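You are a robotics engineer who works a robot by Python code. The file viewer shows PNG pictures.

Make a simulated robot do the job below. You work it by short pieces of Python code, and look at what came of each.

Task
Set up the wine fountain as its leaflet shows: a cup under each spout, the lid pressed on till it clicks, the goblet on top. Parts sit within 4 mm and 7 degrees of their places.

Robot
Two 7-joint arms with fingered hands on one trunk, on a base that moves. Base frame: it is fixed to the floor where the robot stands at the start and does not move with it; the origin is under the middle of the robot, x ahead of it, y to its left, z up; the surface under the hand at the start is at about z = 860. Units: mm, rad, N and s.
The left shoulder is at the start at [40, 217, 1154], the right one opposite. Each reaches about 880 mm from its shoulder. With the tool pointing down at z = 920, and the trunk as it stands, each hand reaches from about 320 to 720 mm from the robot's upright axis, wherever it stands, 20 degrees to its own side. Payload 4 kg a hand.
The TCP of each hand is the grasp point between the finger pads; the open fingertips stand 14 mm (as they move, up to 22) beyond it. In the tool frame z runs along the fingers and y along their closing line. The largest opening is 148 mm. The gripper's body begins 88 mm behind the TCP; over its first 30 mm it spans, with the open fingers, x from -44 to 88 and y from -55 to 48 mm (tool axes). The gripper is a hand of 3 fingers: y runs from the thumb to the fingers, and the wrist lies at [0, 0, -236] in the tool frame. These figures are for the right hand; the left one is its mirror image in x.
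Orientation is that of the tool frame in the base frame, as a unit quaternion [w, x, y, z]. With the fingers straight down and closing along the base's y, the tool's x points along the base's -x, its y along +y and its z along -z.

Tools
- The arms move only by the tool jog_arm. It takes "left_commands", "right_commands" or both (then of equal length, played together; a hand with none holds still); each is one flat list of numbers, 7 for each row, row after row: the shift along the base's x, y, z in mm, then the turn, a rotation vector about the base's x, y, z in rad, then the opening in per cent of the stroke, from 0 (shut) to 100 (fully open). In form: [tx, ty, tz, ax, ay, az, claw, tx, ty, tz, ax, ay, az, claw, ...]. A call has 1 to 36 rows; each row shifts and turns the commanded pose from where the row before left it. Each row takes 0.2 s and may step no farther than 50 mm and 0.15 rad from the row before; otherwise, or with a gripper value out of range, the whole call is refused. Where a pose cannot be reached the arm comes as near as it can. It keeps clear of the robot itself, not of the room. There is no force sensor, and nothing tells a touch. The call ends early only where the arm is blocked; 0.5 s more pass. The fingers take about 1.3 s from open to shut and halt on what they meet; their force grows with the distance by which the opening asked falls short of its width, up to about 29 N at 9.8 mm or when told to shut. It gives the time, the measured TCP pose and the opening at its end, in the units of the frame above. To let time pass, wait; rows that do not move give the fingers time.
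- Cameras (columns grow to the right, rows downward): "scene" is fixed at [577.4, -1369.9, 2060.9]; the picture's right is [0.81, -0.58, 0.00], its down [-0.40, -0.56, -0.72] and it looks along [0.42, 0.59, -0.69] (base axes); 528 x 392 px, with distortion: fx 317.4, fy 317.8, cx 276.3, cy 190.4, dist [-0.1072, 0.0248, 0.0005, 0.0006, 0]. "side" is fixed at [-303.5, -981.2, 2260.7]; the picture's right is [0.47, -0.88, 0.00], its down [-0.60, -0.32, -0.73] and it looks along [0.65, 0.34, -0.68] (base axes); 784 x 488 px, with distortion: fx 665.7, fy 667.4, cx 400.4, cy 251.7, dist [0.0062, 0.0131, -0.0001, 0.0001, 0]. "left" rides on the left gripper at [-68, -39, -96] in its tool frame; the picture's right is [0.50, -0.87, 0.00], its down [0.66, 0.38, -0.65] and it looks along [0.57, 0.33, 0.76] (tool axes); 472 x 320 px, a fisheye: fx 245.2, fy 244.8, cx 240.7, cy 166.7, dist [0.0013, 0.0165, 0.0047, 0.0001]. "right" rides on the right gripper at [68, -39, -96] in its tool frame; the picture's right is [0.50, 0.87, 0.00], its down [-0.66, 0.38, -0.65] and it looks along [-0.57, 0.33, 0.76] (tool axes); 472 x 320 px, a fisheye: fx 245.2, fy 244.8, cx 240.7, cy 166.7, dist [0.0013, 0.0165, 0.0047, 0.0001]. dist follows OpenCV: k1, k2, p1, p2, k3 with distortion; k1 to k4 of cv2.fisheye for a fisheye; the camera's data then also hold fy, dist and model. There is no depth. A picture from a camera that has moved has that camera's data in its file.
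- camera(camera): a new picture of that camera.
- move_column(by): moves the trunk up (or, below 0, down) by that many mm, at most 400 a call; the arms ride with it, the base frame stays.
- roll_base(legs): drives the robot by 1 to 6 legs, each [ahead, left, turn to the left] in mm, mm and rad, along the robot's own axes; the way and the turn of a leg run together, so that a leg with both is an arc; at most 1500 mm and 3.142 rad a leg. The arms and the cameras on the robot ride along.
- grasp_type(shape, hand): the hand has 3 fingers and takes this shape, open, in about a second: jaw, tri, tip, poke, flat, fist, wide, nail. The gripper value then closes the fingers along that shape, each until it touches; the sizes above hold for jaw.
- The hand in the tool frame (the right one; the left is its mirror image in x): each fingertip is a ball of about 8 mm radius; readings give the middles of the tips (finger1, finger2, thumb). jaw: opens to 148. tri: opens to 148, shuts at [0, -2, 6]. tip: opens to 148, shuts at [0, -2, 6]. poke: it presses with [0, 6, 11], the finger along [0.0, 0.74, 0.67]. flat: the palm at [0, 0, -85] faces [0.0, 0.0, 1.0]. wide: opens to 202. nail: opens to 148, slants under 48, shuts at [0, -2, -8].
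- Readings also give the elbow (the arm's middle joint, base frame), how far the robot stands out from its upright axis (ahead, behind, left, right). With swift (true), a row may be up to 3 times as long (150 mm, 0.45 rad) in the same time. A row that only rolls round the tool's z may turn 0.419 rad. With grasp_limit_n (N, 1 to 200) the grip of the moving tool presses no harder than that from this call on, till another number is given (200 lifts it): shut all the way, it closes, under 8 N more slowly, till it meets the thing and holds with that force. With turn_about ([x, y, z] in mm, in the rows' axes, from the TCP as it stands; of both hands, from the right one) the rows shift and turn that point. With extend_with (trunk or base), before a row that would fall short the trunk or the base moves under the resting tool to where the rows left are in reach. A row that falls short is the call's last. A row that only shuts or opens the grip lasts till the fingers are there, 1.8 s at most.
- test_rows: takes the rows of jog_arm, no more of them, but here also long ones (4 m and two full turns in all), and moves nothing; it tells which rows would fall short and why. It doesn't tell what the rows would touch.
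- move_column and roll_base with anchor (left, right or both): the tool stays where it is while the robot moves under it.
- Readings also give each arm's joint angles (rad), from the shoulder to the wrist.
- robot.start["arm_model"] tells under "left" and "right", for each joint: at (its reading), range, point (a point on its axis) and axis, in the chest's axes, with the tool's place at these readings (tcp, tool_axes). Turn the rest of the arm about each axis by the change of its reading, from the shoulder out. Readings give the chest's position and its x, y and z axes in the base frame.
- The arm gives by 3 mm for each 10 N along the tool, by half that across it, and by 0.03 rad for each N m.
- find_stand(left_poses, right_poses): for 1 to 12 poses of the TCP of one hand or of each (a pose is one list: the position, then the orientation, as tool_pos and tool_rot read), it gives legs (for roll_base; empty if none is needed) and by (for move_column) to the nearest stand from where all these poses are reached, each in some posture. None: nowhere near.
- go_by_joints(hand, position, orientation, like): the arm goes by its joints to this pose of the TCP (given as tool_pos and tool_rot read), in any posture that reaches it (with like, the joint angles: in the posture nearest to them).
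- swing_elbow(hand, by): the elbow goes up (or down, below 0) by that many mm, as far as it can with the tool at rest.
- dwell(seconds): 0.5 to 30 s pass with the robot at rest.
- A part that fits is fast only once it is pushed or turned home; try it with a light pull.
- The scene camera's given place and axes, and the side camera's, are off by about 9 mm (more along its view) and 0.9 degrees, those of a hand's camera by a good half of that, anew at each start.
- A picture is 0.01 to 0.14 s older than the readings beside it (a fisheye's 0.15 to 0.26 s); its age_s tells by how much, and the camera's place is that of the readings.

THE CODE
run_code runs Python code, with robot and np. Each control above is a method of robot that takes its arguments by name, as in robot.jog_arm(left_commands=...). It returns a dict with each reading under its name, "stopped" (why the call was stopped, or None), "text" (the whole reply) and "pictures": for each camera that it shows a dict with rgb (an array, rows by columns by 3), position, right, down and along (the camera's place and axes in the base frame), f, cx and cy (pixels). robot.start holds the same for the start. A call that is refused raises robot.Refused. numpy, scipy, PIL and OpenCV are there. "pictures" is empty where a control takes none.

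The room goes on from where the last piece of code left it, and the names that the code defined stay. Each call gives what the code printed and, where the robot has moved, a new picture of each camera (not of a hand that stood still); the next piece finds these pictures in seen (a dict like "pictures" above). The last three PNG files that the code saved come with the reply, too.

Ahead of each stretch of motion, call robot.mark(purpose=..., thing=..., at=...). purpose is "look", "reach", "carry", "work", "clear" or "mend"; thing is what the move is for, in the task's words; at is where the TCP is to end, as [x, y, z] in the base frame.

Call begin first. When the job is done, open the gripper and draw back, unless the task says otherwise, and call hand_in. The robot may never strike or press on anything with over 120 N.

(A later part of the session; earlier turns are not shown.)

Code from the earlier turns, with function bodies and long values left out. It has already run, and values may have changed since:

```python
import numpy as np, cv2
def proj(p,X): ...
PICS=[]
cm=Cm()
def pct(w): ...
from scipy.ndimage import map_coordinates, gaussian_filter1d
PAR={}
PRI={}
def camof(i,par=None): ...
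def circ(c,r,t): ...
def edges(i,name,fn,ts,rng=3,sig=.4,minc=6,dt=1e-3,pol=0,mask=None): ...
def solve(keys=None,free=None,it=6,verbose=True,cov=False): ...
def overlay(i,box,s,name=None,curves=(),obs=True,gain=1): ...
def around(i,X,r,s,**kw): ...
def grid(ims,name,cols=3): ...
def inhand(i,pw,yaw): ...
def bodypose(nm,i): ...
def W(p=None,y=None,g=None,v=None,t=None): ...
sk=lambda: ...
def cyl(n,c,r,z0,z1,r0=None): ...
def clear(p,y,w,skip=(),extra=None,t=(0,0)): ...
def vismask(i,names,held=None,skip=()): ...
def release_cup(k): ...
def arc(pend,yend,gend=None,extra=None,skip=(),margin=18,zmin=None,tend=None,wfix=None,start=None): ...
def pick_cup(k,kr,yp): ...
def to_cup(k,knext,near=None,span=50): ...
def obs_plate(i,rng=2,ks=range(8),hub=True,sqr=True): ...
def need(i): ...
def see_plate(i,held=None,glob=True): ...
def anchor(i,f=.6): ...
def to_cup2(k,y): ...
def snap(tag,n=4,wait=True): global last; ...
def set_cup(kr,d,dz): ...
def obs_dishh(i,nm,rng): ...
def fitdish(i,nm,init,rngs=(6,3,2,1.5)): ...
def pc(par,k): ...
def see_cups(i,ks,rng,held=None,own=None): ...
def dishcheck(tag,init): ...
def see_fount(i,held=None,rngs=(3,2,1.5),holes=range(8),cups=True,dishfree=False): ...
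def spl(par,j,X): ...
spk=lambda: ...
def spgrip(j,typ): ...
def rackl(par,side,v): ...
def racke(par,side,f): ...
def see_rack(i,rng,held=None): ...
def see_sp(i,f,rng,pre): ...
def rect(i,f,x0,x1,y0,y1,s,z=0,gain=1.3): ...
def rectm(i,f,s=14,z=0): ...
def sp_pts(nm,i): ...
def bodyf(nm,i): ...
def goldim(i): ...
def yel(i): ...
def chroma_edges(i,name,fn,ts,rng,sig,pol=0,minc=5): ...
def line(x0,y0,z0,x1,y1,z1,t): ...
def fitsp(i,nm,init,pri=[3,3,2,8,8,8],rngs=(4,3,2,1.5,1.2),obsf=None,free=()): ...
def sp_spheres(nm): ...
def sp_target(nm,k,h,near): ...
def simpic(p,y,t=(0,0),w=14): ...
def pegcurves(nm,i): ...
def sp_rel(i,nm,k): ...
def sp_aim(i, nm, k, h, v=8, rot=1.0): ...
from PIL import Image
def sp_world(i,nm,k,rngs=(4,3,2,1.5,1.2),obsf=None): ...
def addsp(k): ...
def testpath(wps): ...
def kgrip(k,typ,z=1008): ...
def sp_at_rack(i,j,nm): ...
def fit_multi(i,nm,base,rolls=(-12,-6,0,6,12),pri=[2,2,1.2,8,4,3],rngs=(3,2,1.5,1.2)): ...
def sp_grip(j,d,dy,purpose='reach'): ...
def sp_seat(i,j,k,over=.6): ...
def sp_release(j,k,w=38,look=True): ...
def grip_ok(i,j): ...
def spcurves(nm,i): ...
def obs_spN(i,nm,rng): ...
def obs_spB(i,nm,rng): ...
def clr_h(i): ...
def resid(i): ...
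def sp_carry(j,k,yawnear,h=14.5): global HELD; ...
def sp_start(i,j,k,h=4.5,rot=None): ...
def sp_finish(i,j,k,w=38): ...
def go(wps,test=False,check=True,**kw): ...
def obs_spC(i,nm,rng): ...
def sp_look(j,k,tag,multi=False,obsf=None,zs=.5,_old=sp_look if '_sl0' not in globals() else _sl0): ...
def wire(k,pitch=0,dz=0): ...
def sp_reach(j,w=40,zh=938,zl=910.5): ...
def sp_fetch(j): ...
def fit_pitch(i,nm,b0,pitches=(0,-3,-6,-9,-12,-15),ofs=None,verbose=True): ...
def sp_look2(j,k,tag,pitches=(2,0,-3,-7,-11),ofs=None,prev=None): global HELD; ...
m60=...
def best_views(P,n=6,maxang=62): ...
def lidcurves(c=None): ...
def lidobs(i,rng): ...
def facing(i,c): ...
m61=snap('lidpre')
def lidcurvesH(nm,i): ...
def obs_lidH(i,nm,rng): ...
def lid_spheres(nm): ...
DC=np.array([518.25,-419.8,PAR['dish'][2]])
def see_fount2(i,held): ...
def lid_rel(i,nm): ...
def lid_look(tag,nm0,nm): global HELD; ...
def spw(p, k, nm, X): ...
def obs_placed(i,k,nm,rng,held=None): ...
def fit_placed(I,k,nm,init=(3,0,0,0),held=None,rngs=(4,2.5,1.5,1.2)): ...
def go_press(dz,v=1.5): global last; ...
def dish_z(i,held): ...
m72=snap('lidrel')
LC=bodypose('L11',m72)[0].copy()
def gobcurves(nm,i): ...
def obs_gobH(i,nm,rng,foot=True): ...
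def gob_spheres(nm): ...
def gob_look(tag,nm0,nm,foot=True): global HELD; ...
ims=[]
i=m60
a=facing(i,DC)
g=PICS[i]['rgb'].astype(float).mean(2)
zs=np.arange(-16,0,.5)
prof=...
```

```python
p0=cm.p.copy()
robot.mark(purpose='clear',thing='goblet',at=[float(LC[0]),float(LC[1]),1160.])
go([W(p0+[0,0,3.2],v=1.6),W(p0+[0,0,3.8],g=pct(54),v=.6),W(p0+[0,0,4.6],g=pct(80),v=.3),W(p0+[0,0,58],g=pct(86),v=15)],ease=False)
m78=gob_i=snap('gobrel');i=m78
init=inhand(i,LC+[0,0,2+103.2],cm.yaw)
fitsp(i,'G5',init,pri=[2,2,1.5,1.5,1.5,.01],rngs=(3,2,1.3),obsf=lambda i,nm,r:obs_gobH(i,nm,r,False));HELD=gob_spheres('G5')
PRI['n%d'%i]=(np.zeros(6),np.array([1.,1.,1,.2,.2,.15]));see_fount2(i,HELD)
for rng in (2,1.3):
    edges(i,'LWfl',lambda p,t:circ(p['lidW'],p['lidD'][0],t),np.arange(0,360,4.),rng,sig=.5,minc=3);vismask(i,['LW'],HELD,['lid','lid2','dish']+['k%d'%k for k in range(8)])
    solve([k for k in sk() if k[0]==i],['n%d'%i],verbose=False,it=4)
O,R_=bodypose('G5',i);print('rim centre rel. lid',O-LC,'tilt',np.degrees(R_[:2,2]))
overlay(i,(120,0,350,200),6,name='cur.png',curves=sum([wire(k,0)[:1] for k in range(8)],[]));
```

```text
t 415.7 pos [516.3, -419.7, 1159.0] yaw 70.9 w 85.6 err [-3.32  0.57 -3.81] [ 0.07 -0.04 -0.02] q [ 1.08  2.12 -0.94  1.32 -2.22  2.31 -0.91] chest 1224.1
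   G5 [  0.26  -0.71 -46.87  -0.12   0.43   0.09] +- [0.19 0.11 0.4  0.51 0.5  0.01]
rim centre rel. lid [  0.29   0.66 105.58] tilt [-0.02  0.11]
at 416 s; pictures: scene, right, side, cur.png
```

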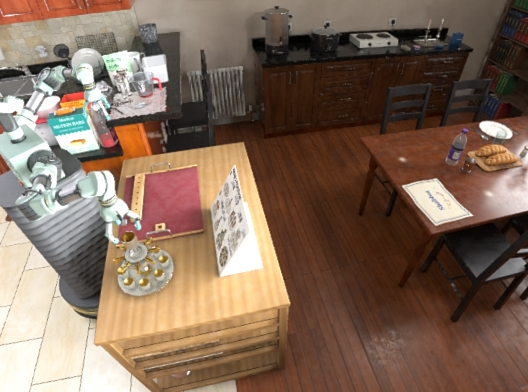

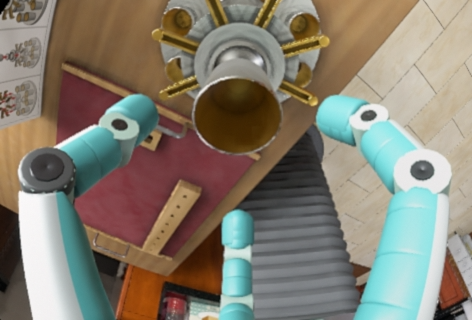

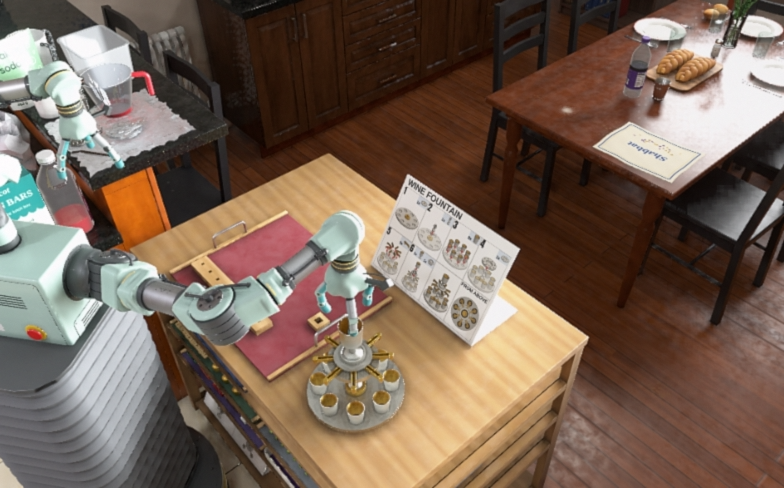

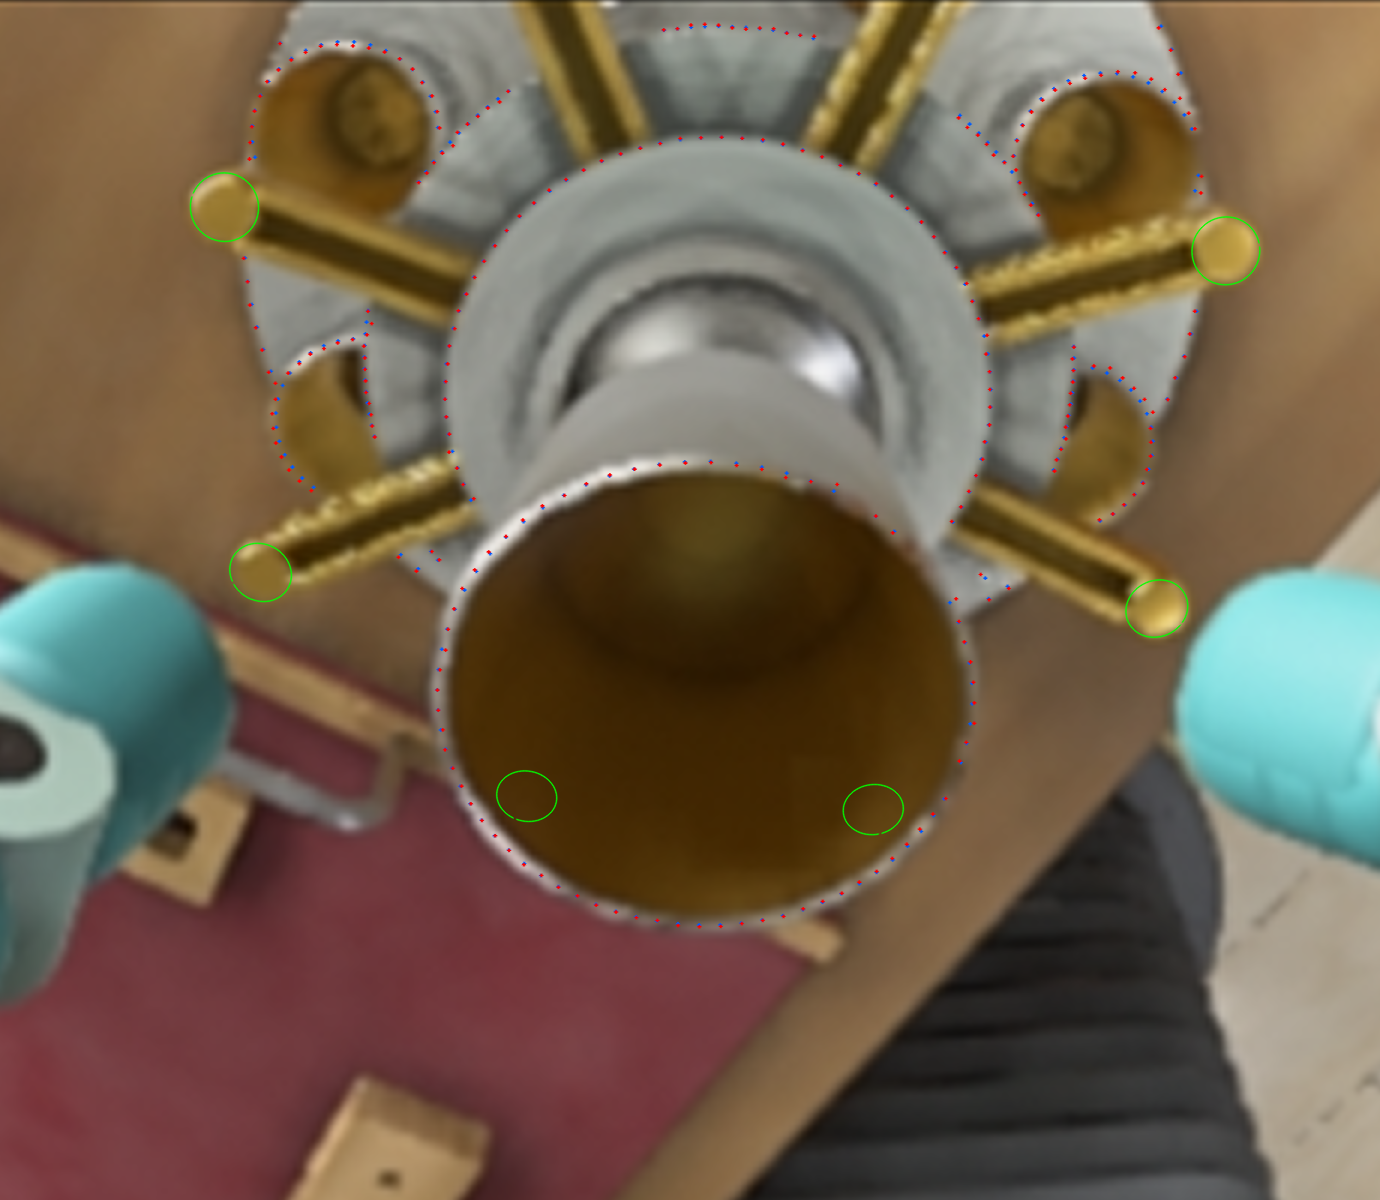

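```python
cyl('gob',LC,30,1008,1113)
pe=np.array([585.,-200.,1180.])
print(clear(pe,cm.yaw,120),clear((pe+cm.p)/2,cm.yaw,110))
robot.mark(purpose='clear',thing='goblet',at=[float(x) for x in pe])
go([W(pe,g=pct(125))])
last=robot.dwell(seconds=1.0)
fs=[robot.camera(camera='side')['pictures']['side']['rgb'].astype(float) for _ in range(4)]
im=np.mean(fs,0).astype(np.uint8)
Image.fromarray(im[295:445,285:425]).resize((140*7,150*7),Image.BICUBIC).save('final_side.png')
fs=[robot.camera(camera='scene')['pictures']['scene']['rgb'].astype(float) for _ in range(4)]
im=np.mean(fs,0).astype(np.uint8)
Image.fromarray(im[150:305,100:270]).resize((170*6,155*6),Image.BICUBIC).save('final_scene.png')
```

```text
(148.15861001441084, 'gob') (55.936300807466736, 'gob')
t 418.2 pos [582.6, -198.6, 1176.7] yaw 70.9 w 124.5 err [-2.4  1.4 -3.3] [-0.03 -0.1  -0.02] q [ 1.02  1.94 -0.57  1.96 -2.16  2.48 -0.14] chest 1224.9
at 419 s; pictures: scene, right, side, final_side.png, final_scene.png
```

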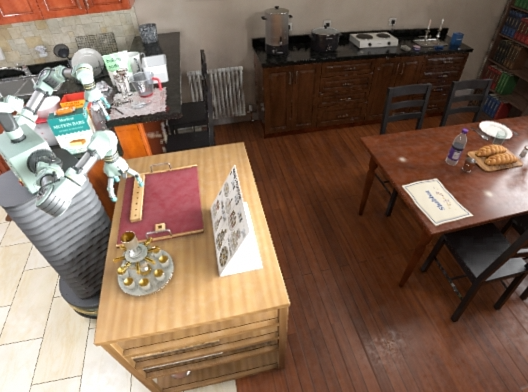

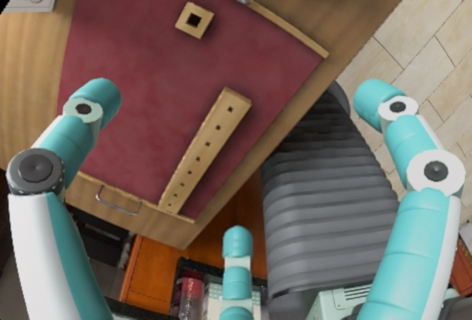

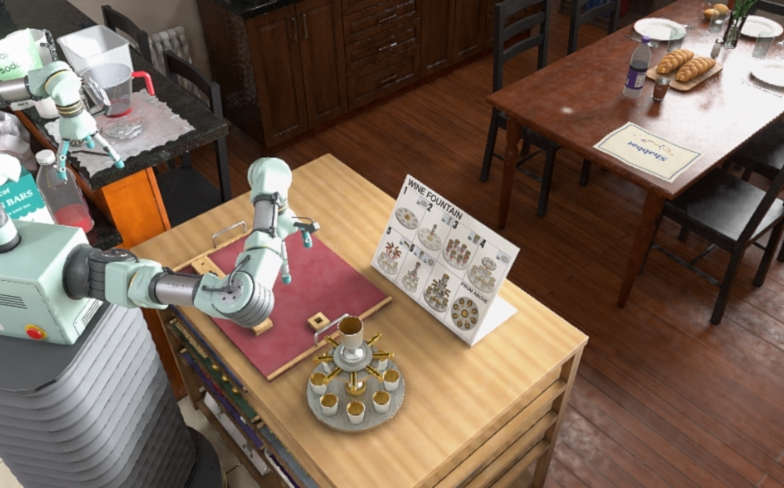

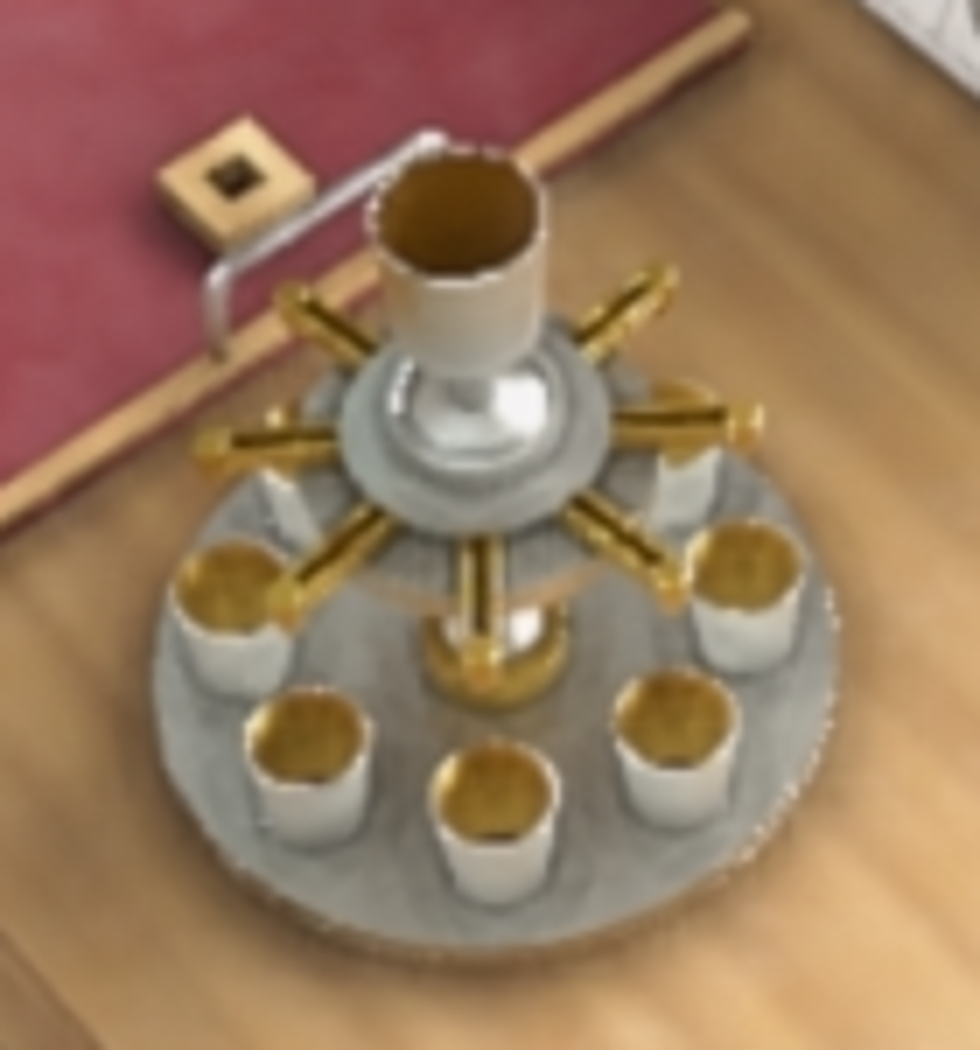

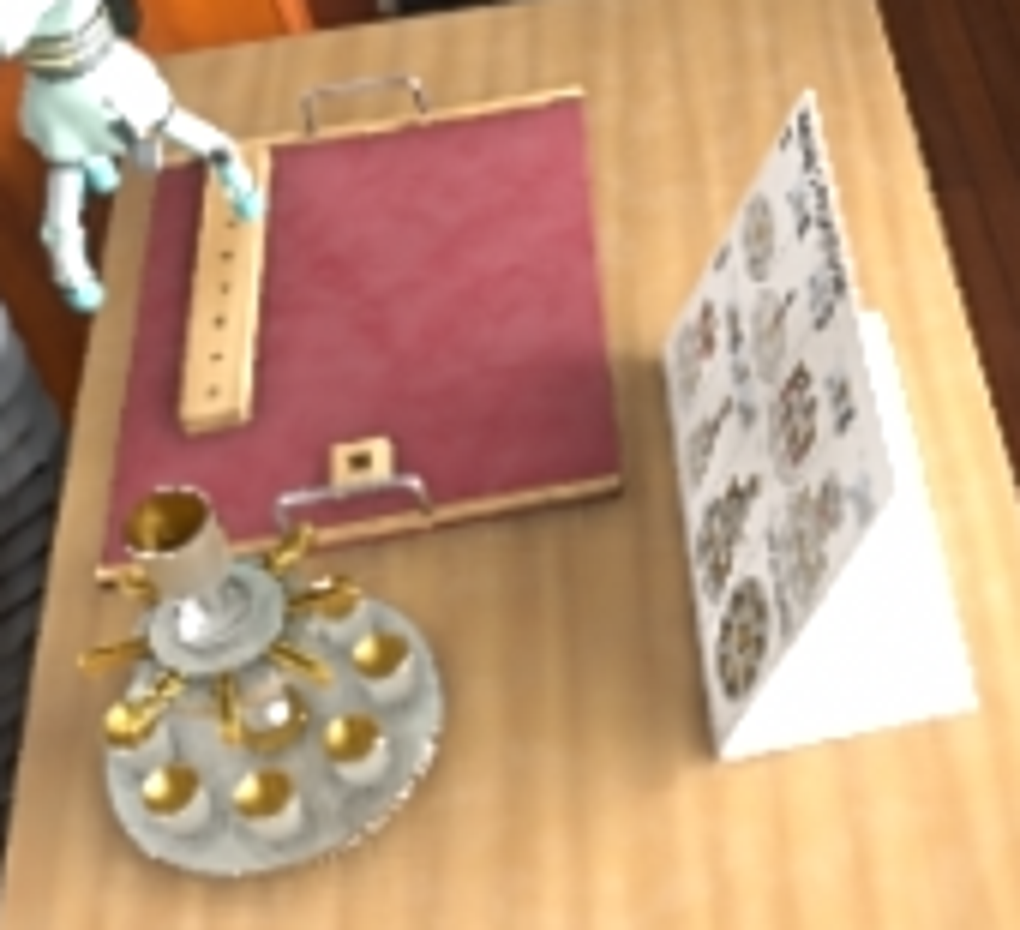

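Request:
hand_in()

```text
Handed in.
```

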